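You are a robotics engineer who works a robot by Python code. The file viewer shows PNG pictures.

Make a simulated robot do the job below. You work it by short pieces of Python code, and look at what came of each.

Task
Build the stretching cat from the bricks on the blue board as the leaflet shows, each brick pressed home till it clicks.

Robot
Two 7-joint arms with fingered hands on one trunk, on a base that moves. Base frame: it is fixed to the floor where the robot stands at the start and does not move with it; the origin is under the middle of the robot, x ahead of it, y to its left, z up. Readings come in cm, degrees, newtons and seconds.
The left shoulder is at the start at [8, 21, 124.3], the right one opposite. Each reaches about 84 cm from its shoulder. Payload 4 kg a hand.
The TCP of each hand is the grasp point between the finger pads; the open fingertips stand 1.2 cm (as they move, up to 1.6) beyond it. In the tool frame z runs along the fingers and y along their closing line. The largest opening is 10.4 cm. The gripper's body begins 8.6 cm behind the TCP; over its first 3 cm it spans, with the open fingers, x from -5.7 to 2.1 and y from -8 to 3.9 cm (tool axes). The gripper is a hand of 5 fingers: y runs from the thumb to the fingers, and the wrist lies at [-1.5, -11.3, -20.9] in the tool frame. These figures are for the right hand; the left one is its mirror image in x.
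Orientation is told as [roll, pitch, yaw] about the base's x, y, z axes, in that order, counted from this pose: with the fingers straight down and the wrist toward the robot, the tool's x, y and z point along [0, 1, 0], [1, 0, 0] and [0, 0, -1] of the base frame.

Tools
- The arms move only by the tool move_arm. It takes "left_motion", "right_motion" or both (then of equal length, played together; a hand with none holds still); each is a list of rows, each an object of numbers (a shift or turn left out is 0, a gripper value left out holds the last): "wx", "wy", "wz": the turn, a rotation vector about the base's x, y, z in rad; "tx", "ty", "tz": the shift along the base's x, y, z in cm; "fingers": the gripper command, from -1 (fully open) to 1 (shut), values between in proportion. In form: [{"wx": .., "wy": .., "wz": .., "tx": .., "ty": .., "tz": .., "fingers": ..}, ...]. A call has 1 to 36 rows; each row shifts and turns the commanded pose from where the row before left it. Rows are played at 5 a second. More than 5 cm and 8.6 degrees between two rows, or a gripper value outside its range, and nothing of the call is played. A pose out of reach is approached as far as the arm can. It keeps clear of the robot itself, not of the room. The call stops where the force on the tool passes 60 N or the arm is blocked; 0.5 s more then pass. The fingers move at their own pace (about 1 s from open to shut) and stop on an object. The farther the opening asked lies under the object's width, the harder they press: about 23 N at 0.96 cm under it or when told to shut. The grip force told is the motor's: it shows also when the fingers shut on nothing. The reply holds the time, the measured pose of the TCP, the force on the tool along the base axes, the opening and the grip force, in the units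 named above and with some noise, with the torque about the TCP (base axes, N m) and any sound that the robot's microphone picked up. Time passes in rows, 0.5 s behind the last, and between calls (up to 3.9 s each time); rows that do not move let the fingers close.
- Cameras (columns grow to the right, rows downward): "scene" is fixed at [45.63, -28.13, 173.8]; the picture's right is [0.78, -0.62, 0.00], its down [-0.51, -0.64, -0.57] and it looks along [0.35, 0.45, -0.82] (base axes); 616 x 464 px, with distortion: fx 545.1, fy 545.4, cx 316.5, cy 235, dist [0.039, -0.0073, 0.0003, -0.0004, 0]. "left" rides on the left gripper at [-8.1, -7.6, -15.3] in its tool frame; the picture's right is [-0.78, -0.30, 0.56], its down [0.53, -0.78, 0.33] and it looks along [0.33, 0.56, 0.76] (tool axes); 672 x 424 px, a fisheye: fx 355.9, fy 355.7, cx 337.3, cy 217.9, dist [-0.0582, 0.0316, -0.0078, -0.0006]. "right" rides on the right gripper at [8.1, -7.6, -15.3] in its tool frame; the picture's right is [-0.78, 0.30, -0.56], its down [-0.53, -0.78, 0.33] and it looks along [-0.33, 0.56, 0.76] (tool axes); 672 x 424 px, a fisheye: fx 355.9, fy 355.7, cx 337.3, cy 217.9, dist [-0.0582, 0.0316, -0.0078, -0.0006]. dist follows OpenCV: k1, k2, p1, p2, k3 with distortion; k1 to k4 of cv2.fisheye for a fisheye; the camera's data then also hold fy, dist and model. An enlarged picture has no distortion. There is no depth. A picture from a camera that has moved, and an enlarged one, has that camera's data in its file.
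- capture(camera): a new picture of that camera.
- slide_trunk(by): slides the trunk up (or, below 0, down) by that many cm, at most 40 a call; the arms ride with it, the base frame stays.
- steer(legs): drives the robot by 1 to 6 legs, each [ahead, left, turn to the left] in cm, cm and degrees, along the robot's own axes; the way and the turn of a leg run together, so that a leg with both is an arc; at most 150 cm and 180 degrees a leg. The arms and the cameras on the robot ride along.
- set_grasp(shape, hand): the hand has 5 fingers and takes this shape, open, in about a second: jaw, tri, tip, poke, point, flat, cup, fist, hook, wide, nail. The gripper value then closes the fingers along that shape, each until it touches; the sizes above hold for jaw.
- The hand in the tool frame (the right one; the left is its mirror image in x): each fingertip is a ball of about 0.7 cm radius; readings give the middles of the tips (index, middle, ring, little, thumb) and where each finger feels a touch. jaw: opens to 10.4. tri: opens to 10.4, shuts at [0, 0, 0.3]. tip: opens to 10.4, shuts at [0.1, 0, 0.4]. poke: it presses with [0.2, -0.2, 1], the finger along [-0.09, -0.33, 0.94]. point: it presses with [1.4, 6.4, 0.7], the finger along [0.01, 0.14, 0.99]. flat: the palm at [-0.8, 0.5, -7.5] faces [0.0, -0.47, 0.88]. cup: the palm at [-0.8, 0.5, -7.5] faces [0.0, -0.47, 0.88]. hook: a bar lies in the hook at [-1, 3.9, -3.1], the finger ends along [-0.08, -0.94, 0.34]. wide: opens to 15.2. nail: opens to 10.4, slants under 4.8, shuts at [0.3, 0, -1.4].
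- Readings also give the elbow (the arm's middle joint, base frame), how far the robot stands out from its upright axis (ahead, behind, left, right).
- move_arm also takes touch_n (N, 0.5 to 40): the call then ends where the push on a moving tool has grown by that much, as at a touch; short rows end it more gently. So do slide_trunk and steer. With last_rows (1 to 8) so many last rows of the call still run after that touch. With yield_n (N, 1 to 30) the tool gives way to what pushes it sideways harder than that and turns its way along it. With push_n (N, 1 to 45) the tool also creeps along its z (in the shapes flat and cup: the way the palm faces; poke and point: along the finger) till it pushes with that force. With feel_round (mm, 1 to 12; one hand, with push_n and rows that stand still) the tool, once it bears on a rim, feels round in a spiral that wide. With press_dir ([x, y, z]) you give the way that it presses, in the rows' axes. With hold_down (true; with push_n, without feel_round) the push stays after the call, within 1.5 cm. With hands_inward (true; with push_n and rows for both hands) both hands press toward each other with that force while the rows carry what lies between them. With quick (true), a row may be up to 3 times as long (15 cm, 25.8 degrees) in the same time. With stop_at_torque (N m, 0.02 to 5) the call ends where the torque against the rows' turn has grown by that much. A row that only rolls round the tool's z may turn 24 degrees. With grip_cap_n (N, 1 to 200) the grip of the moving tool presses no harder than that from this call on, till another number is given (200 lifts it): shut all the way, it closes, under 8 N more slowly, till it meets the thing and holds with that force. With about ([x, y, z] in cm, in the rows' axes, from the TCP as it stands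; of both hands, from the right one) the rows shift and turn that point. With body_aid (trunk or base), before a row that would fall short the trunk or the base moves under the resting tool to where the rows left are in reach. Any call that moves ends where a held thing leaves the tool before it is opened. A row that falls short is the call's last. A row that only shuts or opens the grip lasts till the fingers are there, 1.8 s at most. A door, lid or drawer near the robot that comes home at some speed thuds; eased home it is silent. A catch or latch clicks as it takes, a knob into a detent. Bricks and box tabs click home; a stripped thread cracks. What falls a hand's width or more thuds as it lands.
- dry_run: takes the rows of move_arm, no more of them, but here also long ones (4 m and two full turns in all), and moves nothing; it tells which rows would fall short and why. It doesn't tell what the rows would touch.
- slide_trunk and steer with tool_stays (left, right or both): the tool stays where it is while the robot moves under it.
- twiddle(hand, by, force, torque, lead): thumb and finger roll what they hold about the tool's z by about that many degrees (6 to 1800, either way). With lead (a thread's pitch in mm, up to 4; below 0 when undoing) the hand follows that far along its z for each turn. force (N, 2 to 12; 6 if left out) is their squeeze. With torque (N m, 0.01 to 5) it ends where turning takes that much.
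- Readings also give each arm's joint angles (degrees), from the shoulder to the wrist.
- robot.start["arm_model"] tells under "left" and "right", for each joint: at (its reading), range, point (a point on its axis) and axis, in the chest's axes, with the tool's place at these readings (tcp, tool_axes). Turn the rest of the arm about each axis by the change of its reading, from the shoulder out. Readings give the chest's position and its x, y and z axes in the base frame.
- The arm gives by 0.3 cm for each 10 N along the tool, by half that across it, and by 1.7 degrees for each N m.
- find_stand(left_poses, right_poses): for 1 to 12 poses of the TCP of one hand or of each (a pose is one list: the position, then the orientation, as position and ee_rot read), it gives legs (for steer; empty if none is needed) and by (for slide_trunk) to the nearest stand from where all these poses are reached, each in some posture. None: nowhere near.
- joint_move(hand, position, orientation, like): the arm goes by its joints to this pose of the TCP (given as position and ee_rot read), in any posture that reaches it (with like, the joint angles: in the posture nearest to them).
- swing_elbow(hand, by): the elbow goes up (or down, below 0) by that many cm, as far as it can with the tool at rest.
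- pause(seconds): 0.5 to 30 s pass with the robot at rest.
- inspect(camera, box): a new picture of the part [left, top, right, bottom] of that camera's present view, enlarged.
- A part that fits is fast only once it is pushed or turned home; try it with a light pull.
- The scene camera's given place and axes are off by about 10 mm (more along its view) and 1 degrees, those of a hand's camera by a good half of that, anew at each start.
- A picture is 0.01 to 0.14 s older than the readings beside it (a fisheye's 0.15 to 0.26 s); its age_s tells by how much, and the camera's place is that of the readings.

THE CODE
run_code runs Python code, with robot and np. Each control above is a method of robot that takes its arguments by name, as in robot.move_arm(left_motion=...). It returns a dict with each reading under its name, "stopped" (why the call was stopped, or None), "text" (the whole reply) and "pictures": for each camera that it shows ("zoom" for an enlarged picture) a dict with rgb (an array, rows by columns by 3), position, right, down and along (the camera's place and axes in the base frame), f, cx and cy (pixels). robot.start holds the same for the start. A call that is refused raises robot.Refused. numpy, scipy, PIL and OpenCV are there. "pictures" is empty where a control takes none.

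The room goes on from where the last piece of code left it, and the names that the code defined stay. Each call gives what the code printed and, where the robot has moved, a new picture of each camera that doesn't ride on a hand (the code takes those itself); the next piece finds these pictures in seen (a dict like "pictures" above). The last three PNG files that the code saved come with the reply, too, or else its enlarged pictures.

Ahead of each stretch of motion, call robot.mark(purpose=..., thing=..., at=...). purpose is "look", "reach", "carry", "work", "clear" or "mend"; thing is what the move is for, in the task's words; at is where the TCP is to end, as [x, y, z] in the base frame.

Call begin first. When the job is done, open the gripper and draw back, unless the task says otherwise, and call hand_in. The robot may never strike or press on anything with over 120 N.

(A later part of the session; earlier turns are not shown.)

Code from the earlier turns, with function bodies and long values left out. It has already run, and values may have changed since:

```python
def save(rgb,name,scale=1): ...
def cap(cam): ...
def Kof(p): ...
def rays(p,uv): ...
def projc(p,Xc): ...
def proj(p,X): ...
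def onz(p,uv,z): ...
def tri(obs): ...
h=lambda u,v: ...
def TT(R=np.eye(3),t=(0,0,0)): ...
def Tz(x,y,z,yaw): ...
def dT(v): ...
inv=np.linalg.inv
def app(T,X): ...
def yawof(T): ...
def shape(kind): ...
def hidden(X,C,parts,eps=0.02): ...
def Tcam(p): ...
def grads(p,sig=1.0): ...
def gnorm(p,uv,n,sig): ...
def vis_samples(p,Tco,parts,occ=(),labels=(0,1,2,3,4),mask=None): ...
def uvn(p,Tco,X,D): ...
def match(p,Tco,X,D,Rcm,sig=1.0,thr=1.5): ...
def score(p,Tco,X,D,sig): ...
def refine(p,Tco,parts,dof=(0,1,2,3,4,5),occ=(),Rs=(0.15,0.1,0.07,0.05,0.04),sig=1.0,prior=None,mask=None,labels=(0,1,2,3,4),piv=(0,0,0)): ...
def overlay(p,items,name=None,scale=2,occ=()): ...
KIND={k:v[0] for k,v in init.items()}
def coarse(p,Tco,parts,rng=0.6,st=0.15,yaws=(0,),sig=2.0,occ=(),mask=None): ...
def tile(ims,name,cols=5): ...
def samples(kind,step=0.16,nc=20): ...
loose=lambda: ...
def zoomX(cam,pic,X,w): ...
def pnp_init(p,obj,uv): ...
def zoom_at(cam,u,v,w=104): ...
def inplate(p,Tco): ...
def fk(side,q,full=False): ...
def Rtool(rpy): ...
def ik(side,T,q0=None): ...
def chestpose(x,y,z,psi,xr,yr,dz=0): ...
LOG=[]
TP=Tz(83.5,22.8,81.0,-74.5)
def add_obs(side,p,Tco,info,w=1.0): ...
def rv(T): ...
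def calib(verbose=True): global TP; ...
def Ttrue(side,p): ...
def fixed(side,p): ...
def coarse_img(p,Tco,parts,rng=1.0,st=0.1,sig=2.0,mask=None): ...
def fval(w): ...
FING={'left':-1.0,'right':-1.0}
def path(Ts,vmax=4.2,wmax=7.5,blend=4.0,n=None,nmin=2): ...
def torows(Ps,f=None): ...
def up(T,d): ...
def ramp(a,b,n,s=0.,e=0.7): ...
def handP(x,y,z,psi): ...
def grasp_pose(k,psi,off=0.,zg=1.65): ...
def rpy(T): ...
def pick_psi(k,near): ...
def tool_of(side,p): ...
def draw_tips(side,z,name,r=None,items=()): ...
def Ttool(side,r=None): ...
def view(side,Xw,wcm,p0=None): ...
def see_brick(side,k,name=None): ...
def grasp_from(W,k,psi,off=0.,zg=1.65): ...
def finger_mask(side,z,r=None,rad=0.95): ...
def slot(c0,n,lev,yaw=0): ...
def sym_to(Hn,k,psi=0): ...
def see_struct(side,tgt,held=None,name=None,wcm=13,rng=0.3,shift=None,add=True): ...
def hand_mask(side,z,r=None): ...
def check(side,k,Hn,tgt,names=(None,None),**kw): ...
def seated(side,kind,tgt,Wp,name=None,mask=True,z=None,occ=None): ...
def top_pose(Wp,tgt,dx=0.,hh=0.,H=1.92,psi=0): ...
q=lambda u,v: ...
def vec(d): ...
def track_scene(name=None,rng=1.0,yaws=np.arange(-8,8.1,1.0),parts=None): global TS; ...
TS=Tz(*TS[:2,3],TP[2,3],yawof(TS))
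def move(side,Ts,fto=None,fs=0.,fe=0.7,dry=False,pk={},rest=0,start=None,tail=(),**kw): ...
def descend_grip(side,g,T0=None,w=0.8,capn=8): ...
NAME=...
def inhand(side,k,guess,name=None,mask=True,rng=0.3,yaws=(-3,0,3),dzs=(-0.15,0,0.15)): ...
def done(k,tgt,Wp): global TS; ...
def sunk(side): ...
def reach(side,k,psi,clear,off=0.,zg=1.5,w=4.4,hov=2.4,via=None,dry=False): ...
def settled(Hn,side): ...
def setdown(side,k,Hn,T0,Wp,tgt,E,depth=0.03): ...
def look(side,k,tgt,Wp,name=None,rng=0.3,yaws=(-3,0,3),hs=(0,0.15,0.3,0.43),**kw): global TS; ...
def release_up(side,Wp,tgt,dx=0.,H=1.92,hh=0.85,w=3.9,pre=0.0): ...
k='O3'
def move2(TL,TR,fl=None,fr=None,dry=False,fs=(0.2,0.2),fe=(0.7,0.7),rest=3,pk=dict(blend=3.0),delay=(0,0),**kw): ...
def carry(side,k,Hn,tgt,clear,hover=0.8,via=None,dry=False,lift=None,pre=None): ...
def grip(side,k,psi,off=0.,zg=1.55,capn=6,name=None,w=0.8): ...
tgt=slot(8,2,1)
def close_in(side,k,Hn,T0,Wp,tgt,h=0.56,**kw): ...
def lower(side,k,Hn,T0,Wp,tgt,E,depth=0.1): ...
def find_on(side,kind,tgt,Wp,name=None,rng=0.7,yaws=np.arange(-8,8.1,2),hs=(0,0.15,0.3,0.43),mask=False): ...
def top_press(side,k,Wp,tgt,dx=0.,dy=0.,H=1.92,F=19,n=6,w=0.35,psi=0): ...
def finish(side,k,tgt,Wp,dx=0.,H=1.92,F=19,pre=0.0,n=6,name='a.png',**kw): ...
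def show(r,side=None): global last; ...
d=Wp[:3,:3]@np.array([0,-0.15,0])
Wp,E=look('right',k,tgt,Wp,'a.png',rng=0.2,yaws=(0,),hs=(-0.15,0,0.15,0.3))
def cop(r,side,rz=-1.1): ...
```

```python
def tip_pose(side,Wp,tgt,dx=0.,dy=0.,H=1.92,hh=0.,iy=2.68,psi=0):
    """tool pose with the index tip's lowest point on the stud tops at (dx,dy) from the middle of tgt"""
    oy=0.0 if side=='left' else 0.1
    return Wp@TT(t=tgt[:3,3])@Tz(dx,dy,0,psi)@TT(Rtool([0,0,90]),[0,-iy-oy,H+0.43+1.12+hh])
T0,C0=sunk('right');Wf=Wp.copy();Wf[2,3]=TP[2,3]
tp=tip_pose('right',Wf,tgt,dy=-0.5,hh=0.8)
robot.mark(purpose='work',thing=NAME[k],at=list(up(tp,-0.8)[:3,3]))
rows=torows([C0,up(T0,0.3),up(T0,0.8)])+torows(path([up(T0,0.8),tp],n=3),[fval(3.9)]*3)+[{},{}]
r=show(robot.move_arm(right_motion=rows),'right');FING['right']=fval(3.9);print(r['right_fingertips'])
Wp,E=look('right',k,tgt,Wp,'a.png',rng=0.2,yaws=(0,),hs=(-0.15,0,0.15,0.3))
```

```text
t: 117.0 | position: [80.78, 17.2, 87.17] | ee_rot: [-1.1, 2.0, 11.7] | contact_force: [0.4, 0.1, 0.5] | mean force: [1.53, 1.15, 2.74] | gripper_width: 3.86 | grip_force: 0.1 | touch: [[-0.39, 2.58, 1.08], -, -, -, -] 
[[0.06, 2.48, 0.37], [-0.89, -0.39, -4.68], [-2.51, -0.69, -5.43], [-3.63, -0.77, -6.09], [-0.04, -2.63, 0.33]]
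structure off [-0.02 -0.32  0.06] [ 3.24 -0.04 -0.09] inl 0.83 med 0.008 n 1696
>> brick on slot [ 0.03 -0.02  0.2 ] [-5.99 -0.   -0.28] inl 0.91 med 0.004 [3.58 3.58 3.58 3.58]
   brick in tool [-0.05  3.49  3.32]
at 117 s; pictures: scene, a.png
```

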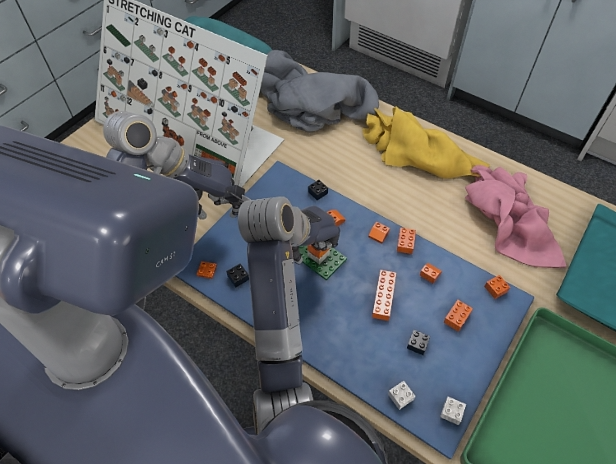

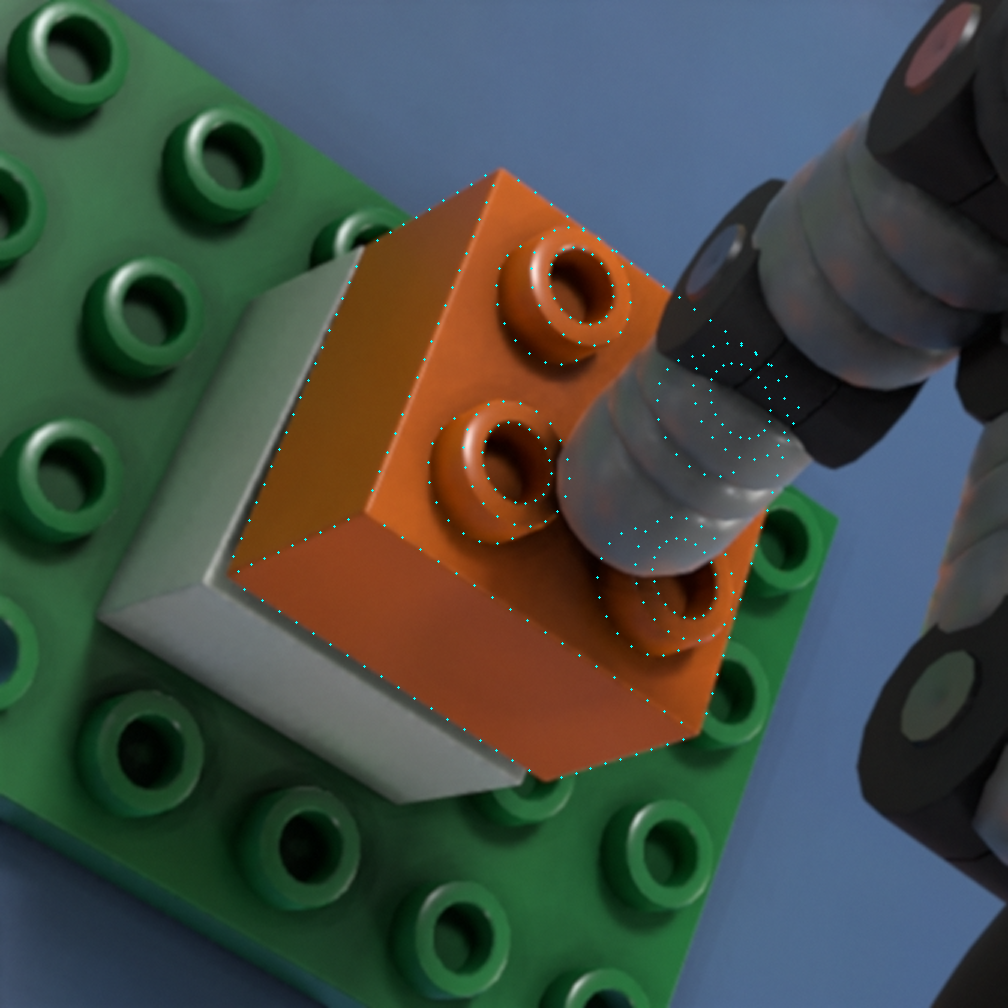

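```python
T0=Ttool('right');tp=tip_pose('right',Wf,tgt,dy=-0.45,hh=0.8,iy=2.5)
robot.mark(purpose='mend',thing=NAME[k],at=list(up(tp,-0.8)[:3,3]))
r=show(robot.move_arm(right_motion=torows(path([T0,up(T0,0.7),tp],n=3,blend=0.4))+[{},{}]),'right')
Wp,E=look('right',k,tgt,Wf,'a.png',rng=0.2,yaws=(0,),hs=(0,0.15,0.3))
print('index over brick',app(inv(Wp@tgt)@Ttool('right'),last['right_fingertips'][0]))
```

```text
t: 118.0 | position: [81.45, 17.16, 87.71] | ee_rot: [0.0, 0.6, 11.7] | contact_force: [-1.2, 0.5, 0.1] | mean force: [0.11, -0.05, -0.38] | gripper_width: 3.93 | grip_force: 0.1 
structure off [ 0.23 -0.53 -0.19] [ 2.26 -0.57 -2.02] inl 0.46 med 0.020 n 1752
plate moved [ 0.19 -0.54] -2.8 | from start [-0.05 -1.26] -6.6 inl 0.33
structure off [-0.    0.18  0.01] [-0.11  0.05  0.03] inl 0.78 med 0.010 n 1729
>> brick on slot [0.03 0.01 0.16] [-5.85  0.07 -0.24] inl 0.90 med 0.005 [3.46 3.45 3.45]
   brick in tool [-0.08  2.27  3.94]
index over brick [-0.1   0.38  3.65]
at 118 s; pictures: scene, a.png
```

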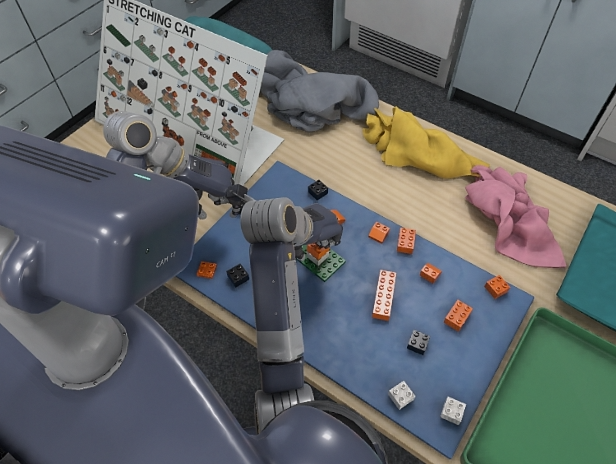

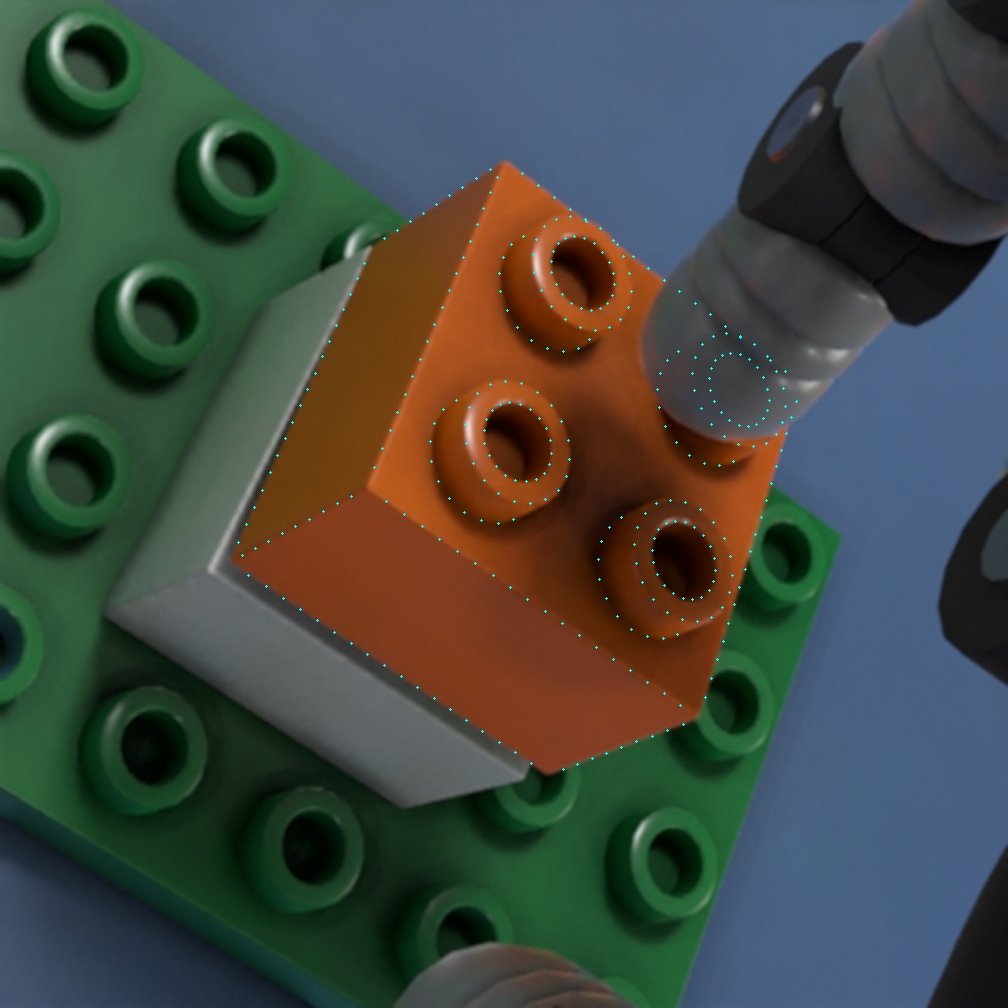

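```python
d=Wp[:3,:3]@np.array([0.1,-0.95,0]);d[2]=0.05
robot.mark(purpose='work',thing=NAME[k],at=list(Ttool('right')[:3,3]+d-[0,0,0.8]))
r=show(robot.move_arm(right_motion=[vec(d),{}]),'right');Tpre=Ttool('right')
r=show(robot.move_arm(right_motion=[{}]*6,push_n=18),'right');print(cop(r,'right'),r['right_fingertips'][0])
Wp,E=look('right',k,tgt,Wp,'a.png',rng=0.2,yaws=(0,),hs=(-0.15,0,0.15,0.3))
```

```text
t: 118.6 | position: [80.51, 16.91, 87.57] | ee_rot: [-0.1, 0.5, 11.7] | contact_force: [-0.3, 0.5, 0.4] | gripper_width: 3.93 | grip_force: 0.1 
t: 120.3 | position: [80.62, 16.99, 86.49] | ee_rot: [0.4, -0.9, 11.6] | contact_force: [-2.4, -2.4, 17.1] | mean force: [-0.34, -1.02, 10.51] | gripper_width: 3.67 | grip_force: 0.0 | touch: [[0.17, 2.5, 1.03], -, -, -, -] | heard: click 
(array([-0.44,  2.77]), array([ 2.01, -2.74, 17.1 ])) [0.05, 2.46, 0.47]
structure off [-0.03  0.04  0.02] [-0.2   0.   -0.04] inl 0.79 med 0.010 n 1798
>> brick on slot [ 0.03  0.03 -0.  ] [ 0.35 -0.49 -0.23] inl 0.93 med 0.004 [3.72 3.72 3.72 3.72]
   brick in tool [-0.1   3.03  3.06]
at 120 s; pictures: scene, a.png
```

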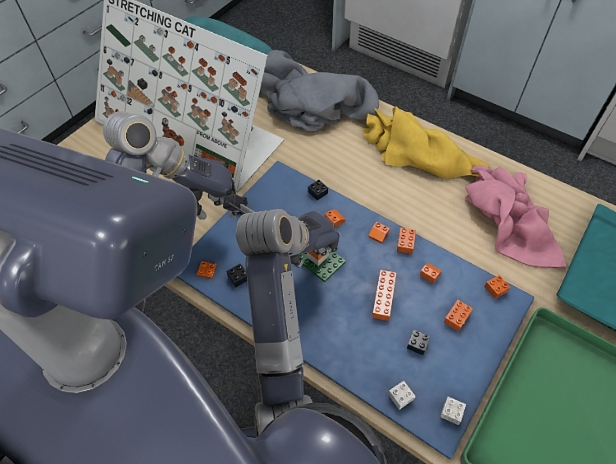

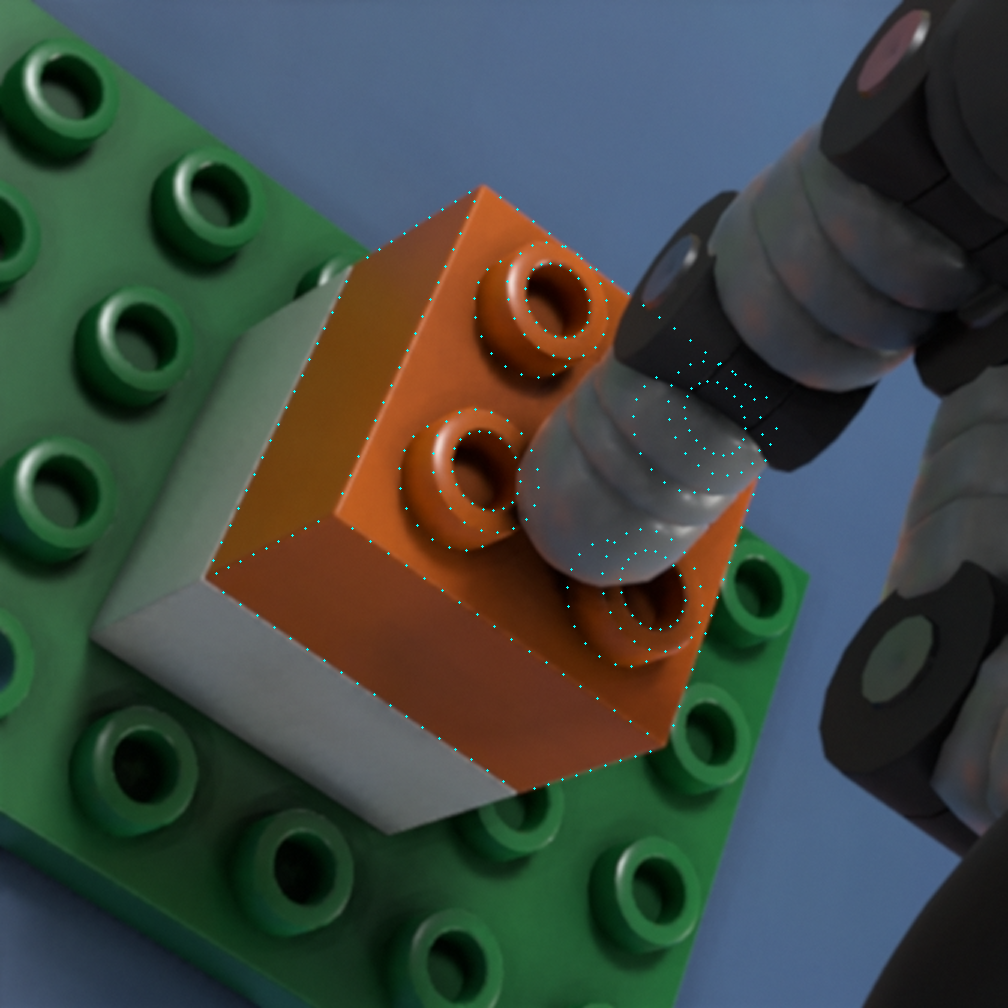

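```python
done(k,tgt,Wp)
PRE={'left':None,'right':Tpre}
def sunk(side):
    T0=Ttool(side);F=last[side+'_contact_force'][2]
    if F>10 and PRE[side] is not None:
        C=PRE[side].copy();C[2,3]=T0[2,3]-0.05*F;return T0,C
    return T0,up(T0,-(0.035*F+0.1 if F>1.5 else 0))
def unload(side,d=0.6):
    """rows that take a push off straight up, and the pose they end at"""
    T0,C0=sunk(side)
    if last[side+'_contact_force'][2]<10: return [],C0
    e=C0.copy();e[2,3]=T0[2,3]+d;return torows([C0,e]),e
def plan_rows(side,Ts,fto,n=None,fs=0.2,fe=0.7,pk=dict(blend=3.0),slow=True):
    pre,C=unload(side);Ts=list(Ts)
    if slow: Ps=path([C]+Ts[:-1]+[up(Ts[-1],0.4)],n=None if n is None else n-len(pre)-1,**pk)+[Ts[-1]]
    else: Ps=path([C]+Ts,n=None if n is None else n-len(pre),**pk)
    m=len(Ps)-1
    return pre+torows(Ps,None if fto is None else ramp(FING[side],fto,m,fs,fe))
def run_rows(L=None,R=None,dry=False,**kw):
    a={}
    if L: a['left_motion']=L
    if R: a['right_motion']=R
    if dry:
        t=robot.dry_run(**a)['text'];print(t.split('\n')[0] if t.startswith('every') else t);return t.startswith('every')
    r=show(robot.move_arm(**a,**kw),None if (L and R) else ('left' if L else 'right'))
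    for s,rows in(('left',L),('right',R)):
        fl=[x['fingers'] for x in (rows or []) if 'fingers' in x]
        if fl: FING[s]=fl[-1]
    return r
def both(TL,TR,fl,fr,delay=(0,0),rest=2):
    n=max(len(plan_rows('left',TL,fl))+delay[0],len(plan_rows('right',TR,fr))+delay[1])
    return [{}]*delay[0]+plan_rows('left',TL,fl,n-delay[0])+[{}]*rest,[{}]*delay[1]+plan_rows('right',TR,fr,n-delay[1])+[{}]*rest
k='T1';g=grasp_pose(k,pick_psi(k,-67),off=-0.6,zg=1.55)
gR=grasp_pose('W3',pick_psi('W3',-21),zg=1.55)
TL=[up(g,5.5),up(g,2.4)];TR=[up(Ttool('right'),2.5),up(gR,6)]
La,Ra=both(TL,TR,fval(4.2),fval(4.4),delay=(5,0));print(len(La))
if run_rows(La,Ra,dry=True):
    robot.mark(purpose='reach',thing=NAME[k],at=list(g[:3,3]))
    r=run_rows(La,Ra)
    W,T0=see_brick('left',k,'a.png');print((inv(W)@T0)[:3,3]);save(cap('left')['rgb'],'b.png',2)
```

```text
14
every row is in reach
t: 124.1 | left_position: [76.71, 21.18, 84.69] | left_ee_rot: [-0.3, -0.3, -52.0] | left_contact_force: [-0.4, 0.4, -0.3] | left_mean force: [-0.29, -0.08, 0.06] | left_gripper_width: 4.22 | left_grip_force: 0.0 | right_position: [77.02, -13.34, 88.16] | right_ee_rot: [0.0, 0.2, -5.7] | right_contact_force: [-0.1, -0.6, 1.0] | right_mean force: [-0.06, 0.26, 0.26] | right_gripper_width: 4.41 | right_grip_force: 0.0 
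T1 off [ 0.06 -0.08 -0.07] yaw 0.1 inl 0.90 med 0.004
[ 0.63 -0.26  3.87]
at 124 s; pictures: scene, a.png, b.png
```

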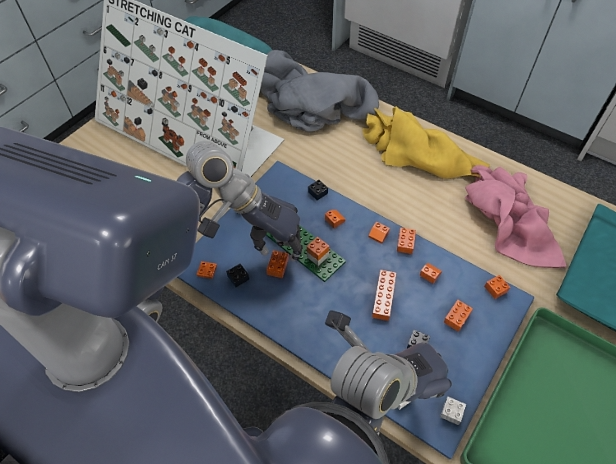

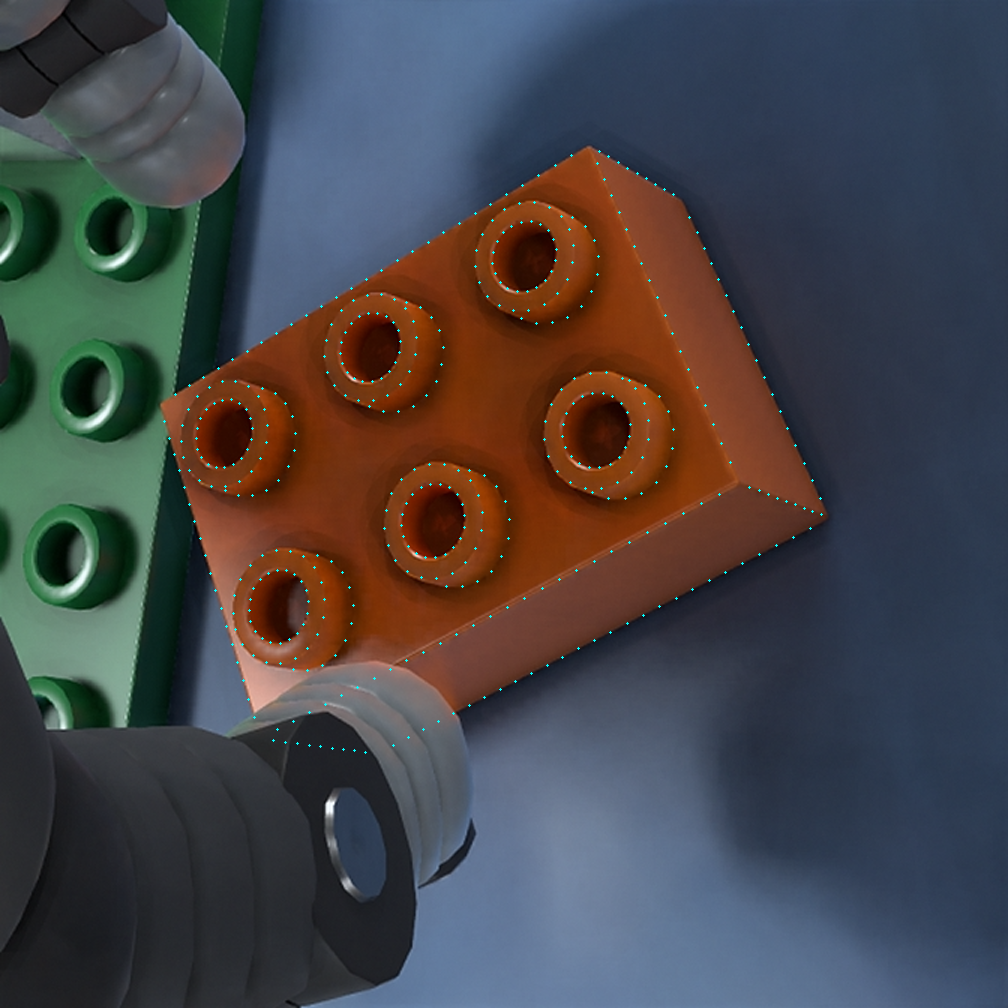

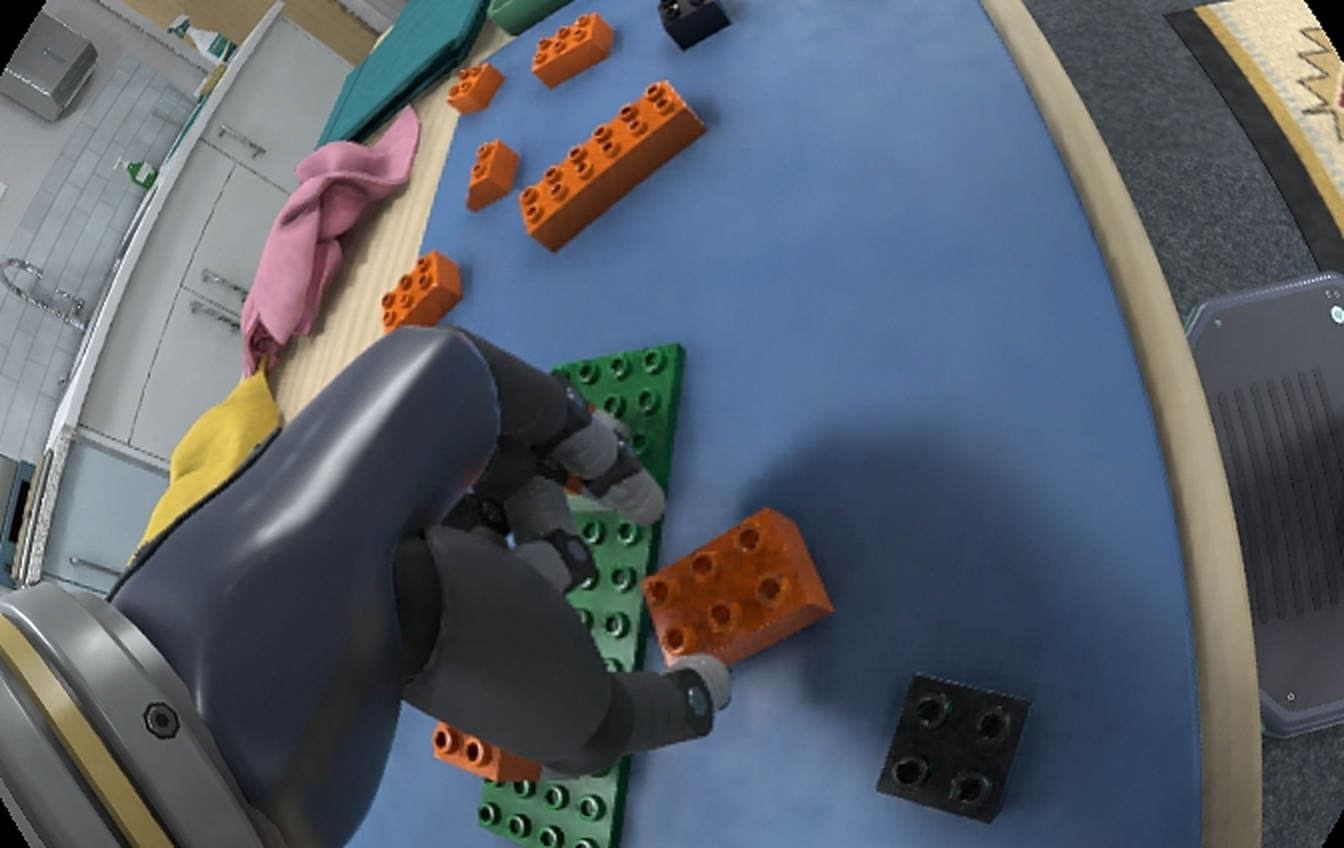

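```python
print('index vs plate',app(inv(TS)@g,[0,2.9,0.4]))
def carry(side,k,Hn,tgt,clear,hover=0.8,via=None,lift=None,blend=3.0):
    T0,C0=sunk(side);Tg=TS@tgt@inv(Hn);B0=T0@Hn
    a=up(T0,(lift if lift is not None else clear)-(B0[2,3]-TP[2,3]));b=up(Tg,max(hover+1.4,clear-tgt[2,3]))
    Ps=path([C0,a]+(via or [])+[b,up(Tg,hover+0.6)],blend=blend)+[up(Tg,hover+0.2),up(Tg,hover)]
    rows={'L' if side=='left' else 'R':torows(Ps)+[{}]*2}
    assert run_rows(dry=True,**rows)
    robot.mark(purpose='carry',thing=NAME[k],at=list(Tg[:3,3]))
    return run_rows(**rows)
def settled(Hn,side):
    H=Hn.copy();H[0,3]+=0.08 if side=='left' else 0.0;return H
Hn=grip('left',k,-67,off=-0.6);tgt=slot(2,3,2)
assert abs(Hn[2,3]-1.55)<0.35 and abs(Hn[0,3]+0.6)<0.5
r=carry('left',k,settled(Hn,'left'),tgt,clear=6.5)
Hn,T0,Wp,ob,E=check('left',k,Hn,tgt,('a.png','b.png'),rng=0.5)
```

```text
index vs plate [ 2.6  -4.91  1.15]
T1 off [ 0.06 -0.08 -0.07] yaw 0.1 inl 0.89 med 0.004
t: 126.3 | position: [76.62, 21.38, 82.5] | ee_rot: [0.1, 0.0, -51.9] | contact_force: [-0.1, 0.4, -0.3] | mean force: [-0.19, 0.05, 0.43] | gripper_width: 2.6 | grip_force: 5.8 | touch: [[-0.03, 1.52, 0.33], -, -, -, [0.01, -1.69, 0.22]] 
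T1 in hand [-0.67 -0.14  1.52] rot [  -0.16    2.43 -179.33] change [-0.02  0.24  0.18] [-1.5  -0.23  0.59] inl 0.95 med 0.003
every row is in reach
t: 129.6 | position: [82.2, 26.77, 87.69] | ee_rot: [-0.1, 1.7, 8.0] | contact_force: [-0.6, -0.4, -0.6] | mean force: [0.0, -0.43, -0.05] | gripper_width: 2.51 | grip_force: 6.3 | touch: [[0.02, 1.47, 0.43], -, -, -, [0.01, -1.79, 0.33]] 
T1 in hand [-0.62 -0.12  1.57] rot [0.12 0.39 0.47] change [-0.06  0.02 -0.05] [-1.43  0.29 -0.19] inl 0.93 med 0.004
structure off [ 0.04 -0.09 -0.05] [-0.09  0.12 -0.01] inl 0.86 med 0.010 n 1705
>> brick vs slot [ 0.04 -0.02  0.73] [-1.64  0.22 -0.1 ]
at 130 s; pictures: scene, a.png, b.png
```

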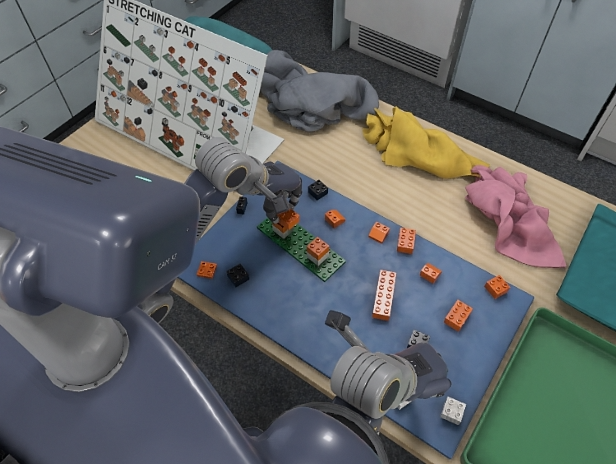

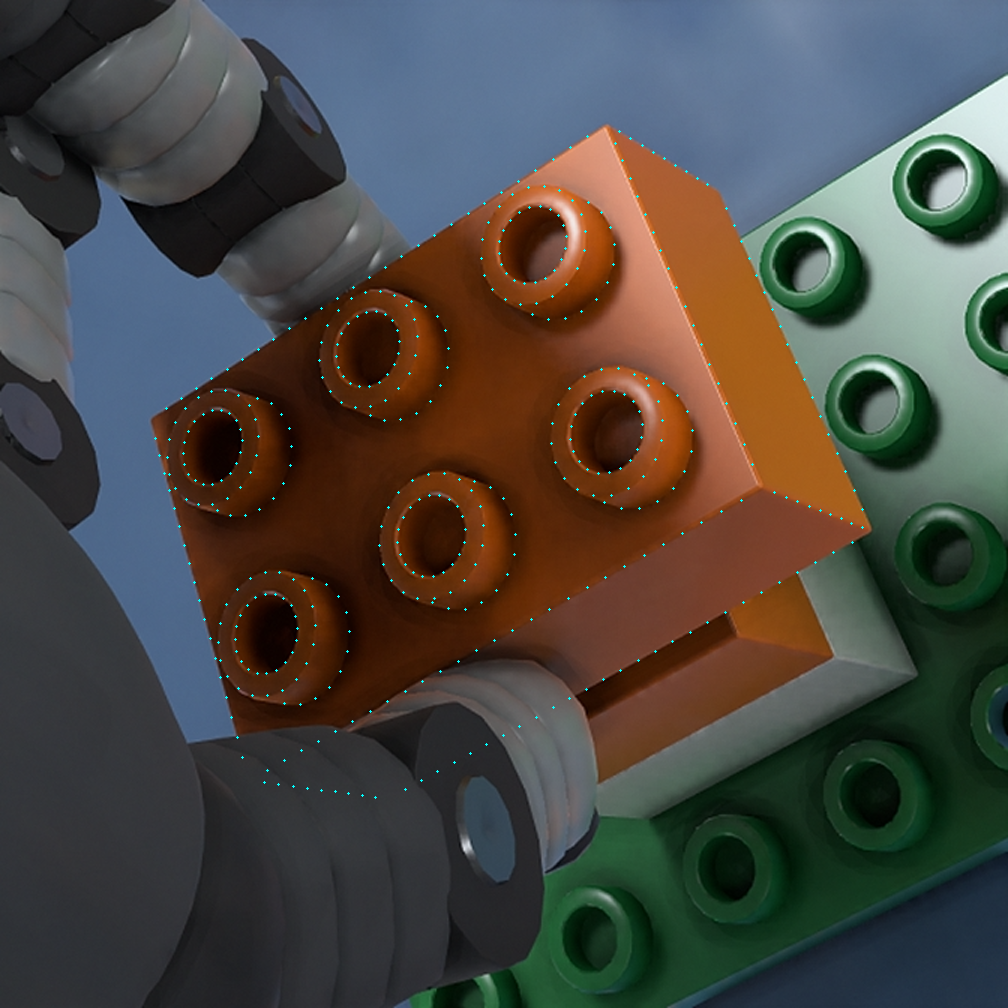

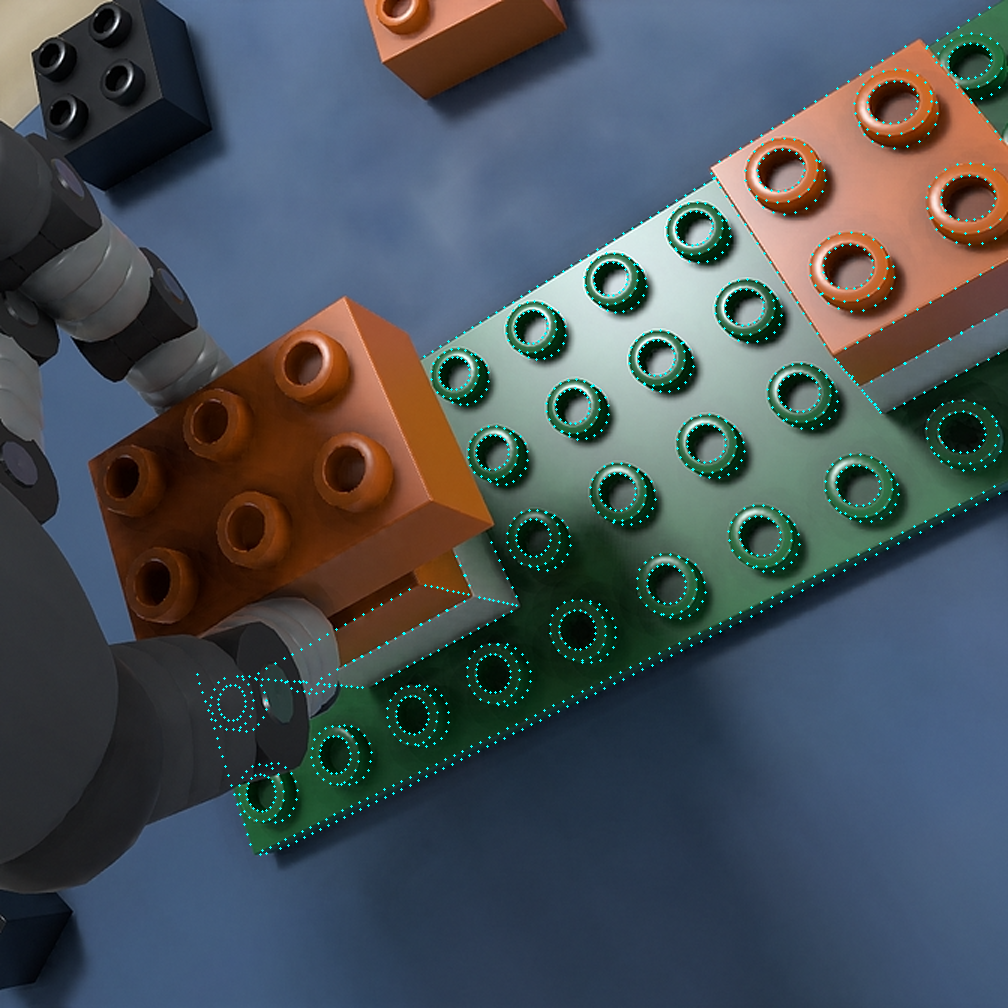

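```python
add_obs('left',*ob)
r=lower('left',k,Hn,T0,Wp,tgt,E)
Wp,E=look('left',k,tgt,Wp,'a.png')
```

```text
t: 130.5 | position: [82.17, 26.82, 87.29] | ee_rot: [0.0, 1.5, 8.1] | contact_force: [0.9, -0.6, 3.5] | gripper_width: 2.51 | grip_force: 6.1 | touch: [[0.06, 1.4, 0.36], -, -, -, [0.0, -1.73, 0.27]] 
structure off [-0.03 -0.02 -0.1 ] [ 0.09  0.07 -0.14] inl 0.86 med 0.010 n 1703
>> brick on slot [-0.02  0.01  0.33] [-1.14 -0.3  -0.16] inl 0.92 med 0.004 [3.66 3.66 3.66 3.66]
   brick in tool [-0.64 -0.1   1.53]
at 131 s; pictures: scene, a.png
```

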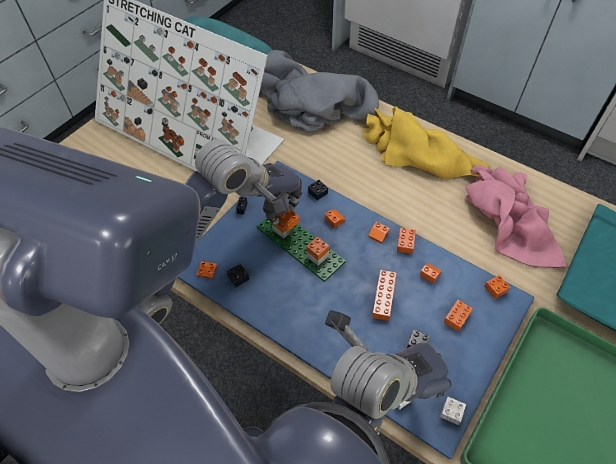

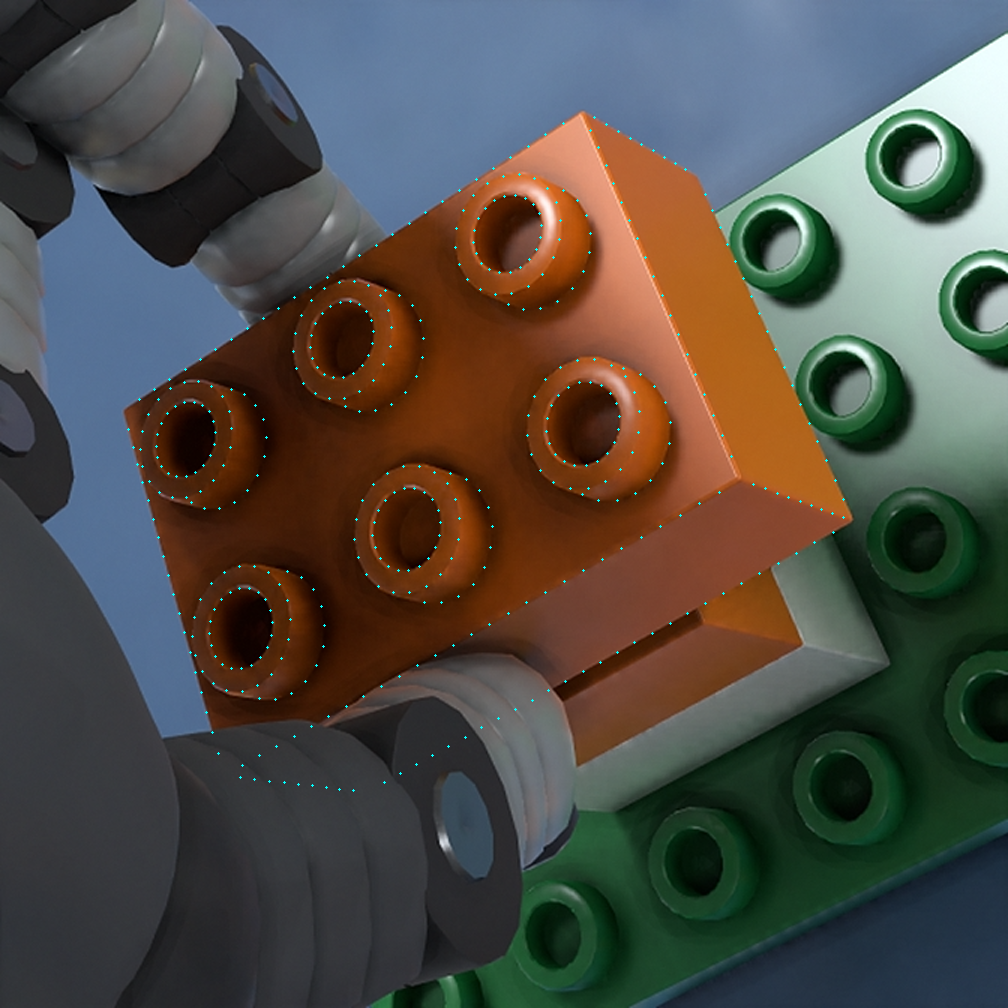

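```python
def flatW(Wp): return Tz(*Wp[:2,3],TP[2,3],yawof(Wp))
IY={'left':2.78,'right':2.65}
def to_index(side,k,tgt,Wp,dx=0.,dy=0.,H=1.92,hh=0.95,w=3.9,pre=0.,psi=0):
    T0,C0=sunk(side);tp=tip_pose(side,flatW(Wp),tgt,dx=dx,dy=dy,H=H,hh=hh,iy=IY[side],psi=psi)
    mid=up(T0,tp[2,3]-T0[2,3]+0.15)
    rows=([{'tz':-pre},{}] if pre else [])+[{'fingers':fval(w)}]+torows(path([up(C0,-pre),mid,tp],n=5,blend=0.9))+[{}]
    robot.mark(purpose='work',thing=NAME[k],at=list(up(tp,-hh)[:3,3]))
    return run_rows(**{'L' if side=='left' else 'R':rows})
def index_press(side,k,tgt,Wp,dx=0.,dy=0.,H=1.92,F=19,n=7,psi=0):
    T0=Ttool(side);tp=tip_pose(side,Wp,tgt,dx=dx,dy=dy,H=H,iy=IY[side],psi=psi)
    d=app(tp,[0,IY[side],1.0])-app(T0,[0,IY[side],1.0]);print('index off',Wp[:3,:3].T@-d);d[2]=0
    rows=[vec(d)]+[{}]*(n-1);PRE[side]=T0.copy();PRE[side][:3,3]+=d
    if np.linalg.norm(d)>0.3: show(robot.move_arm(**{side+'_motion':rows[:1]}),side);rows=rows[1:]
    r=show(robot.move_arm(**{side+'_motion':rows},push_n=F),side);print('cop',cop(r,side)) if r[side+'_contact_force'][2]>5 else None
    return r
def finish(side,k,tgt,Wp,dx=0.,dy=0.,H=1.92,F=19,pre=0.0,n=7,name='a.png',**kw):
    to_index(side,k,tgt,Wp,dx=dx,dy=dy,H=H,pre=pre)
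    Wp,E=look(side,k,tgt,Wp,name,**kw)
    if np.hypot(E[0,3],E[1,3])>0.09 or E[2,3]>0.4 or abs(rv(E)[2])>2.5 or np.hypot(*rv(E)[:2])>4:
        print('NOT ENGAGED');return Wp,E,False
    r=index_press(side,k,tgt,Wp,dx=dx,dy=dy,H=H,F=F,n=n)
    Wp,E=look(side,k,tgt,Wp,name,rng=0.15,yaws=(0,),hs=(-0.15,0,0.15,0.3),**kw)
    ok='click' in r['text'] and E[2,3]<0.08 and np.hypot(*rv(E)[:2])<1.5
    if ok: done(k,tgt,Wp)
    print('OK' if ok else 'NOT HOME');return Wp,E,ok
Wp,E,ok=finish('left',k,tgt,Wp,dx=-0.8,pre=0.08)
```

```text
t: 133.5 | position: [79.38, 26.64, 89.96] | ee_rot: [0.4, 0.4, 8.7] | contact_force: [-0.3, 0.3, 0.3] | gripper_width: 3.78 | grip_force: 0.1 
structure off [ 0.04 -0.07  0.11] [-0.14 -0.   -0.06] inl 0.88 med 0.008 n 1706
>> brick on slot [-0.01 -0.    0.31] [-0.87  0.26 -0.07] inl 0.92 med 0.004 [4.03 4.03 4.03 4.03]
   brick in tool [-0.86  2.81  4.25]
index off [-0.05 -0.02  1.1 ]
t: 135.2 | position: [79.57, 26.61, 88.46] | ee_rot: [-0.1, -1.6, 8.6] | contact_force: [0.0, 1.0, 15.9] | mean force: [0.11, -0.2, 10.06] | gripper_width: 3.91 | grip_force: 0.0 | touch: [[-0.36, 2.77, 1.16], -, -, -, -] | heard: click 
cop (array([0.24, 2.76]), array([-0.99,  0.15, 15.9 ]))
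structure off [ 0.05 -0.08  0.07] [ 0.01  0.13 -0.  ] inl 0.86 med 0.008 n 1673
>> brick on slot [-0.02  0.02 -0.04] [ 0.34  0.06 -0.07] inl 0.93 med 0.004 [3.75 3.75 3.75 3.75]
   brick in tool [-0.75  2.55  3.04]
OK
at 135 s; pictures: scene, a.png
```

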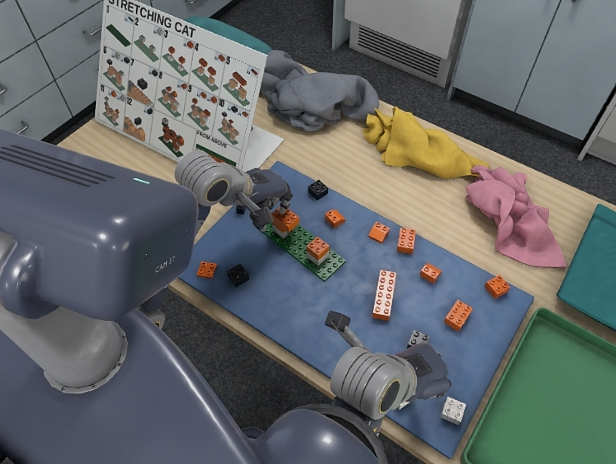

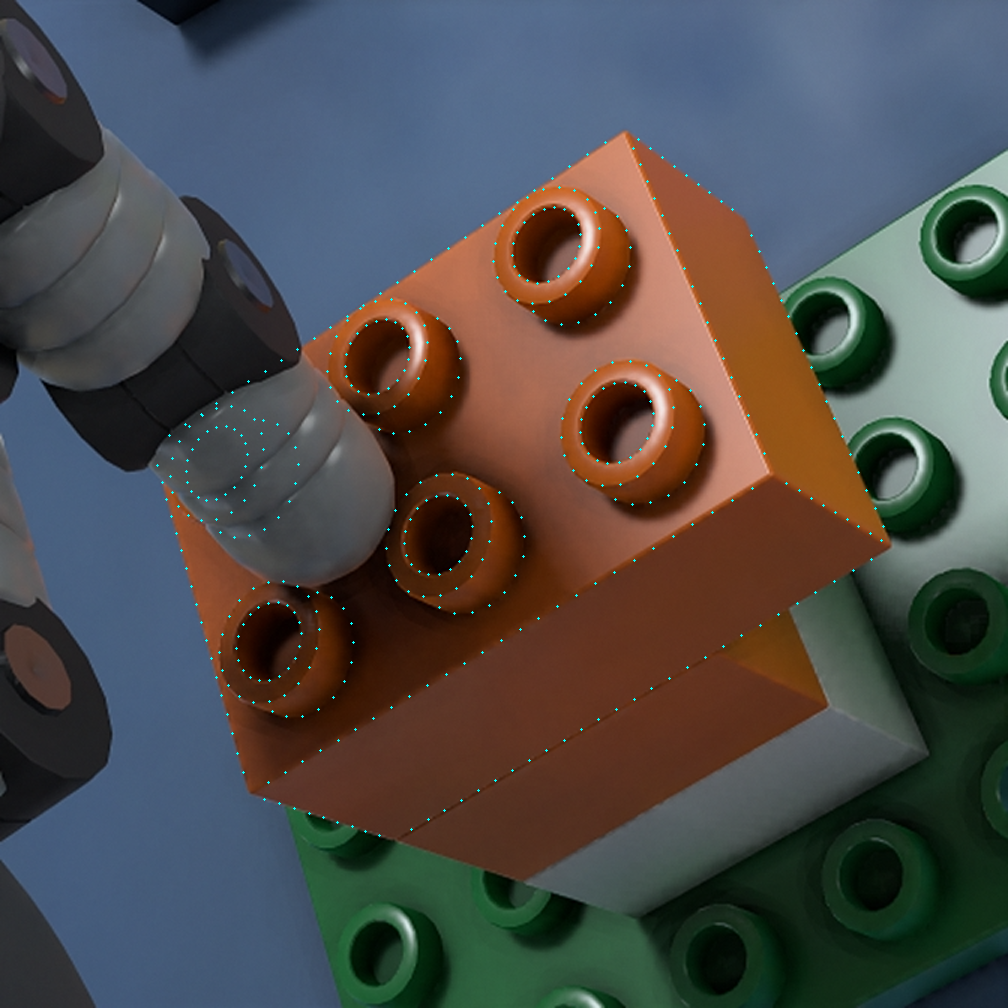

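```python
def reach(side,k,psi,clear,off=0.,zg=1.55,w=4.2,hov=2.4,via=None,dry=False):
    g=grasp_pose(k,pick_psi(k,psi) if KIND[k]!='sl' else pick_psi(k,psi),off,zg);pre,C=unload(side);zc=TP[2,3]+clear;Ts=[]
    if C[2,3]<zc-0.3: Ts.append(up(C,zc-C[2,3]))
    Ts+=(via or [])
    if zc>g[2,3]+hov+0.8: Ts.append(up(g,zc-g[2,3]))
    Ts.append(up(g,hov))
    rows={'L' if side=='left' else 'R':plan_rows(side,Ts,fval(w))+[{}]*2}
    ok=run_rows(dry=True,**rows)
    if dry or not ok: return None
    robot.mark(purpose='reach',thing=NAME[k],at=list(g[:3,3]))
    return run_rows(**rows)
k='T2';r=reach('left',k,-66,clear=9.8,off=0.7,w=4.0)
if r: W,T0=see_brick('left',k,'a.png');print((inv(W)@T0)[:3,3]);save(cap('left')['rgb'],'b.png',2)
```

```text
every row is in reach
t: 138.6 | position: [99.49, 8.65, 84.84] | ee_rot: [-0.4, -0.5, -50.5] | contact_force: [-0.2, -0.1, -0.1] | mean force: [-0.24, 0.09, 0.08] | gripper_width: 3.84 | grip_force: 0.1 
T2 off [ 0.03 -0.06  0.04] yaw 0.1 inl 0.85 med 0.004
[-0.74 -0.07  3.81]
at 139 s; pictures: scene, a.png, b.png
```

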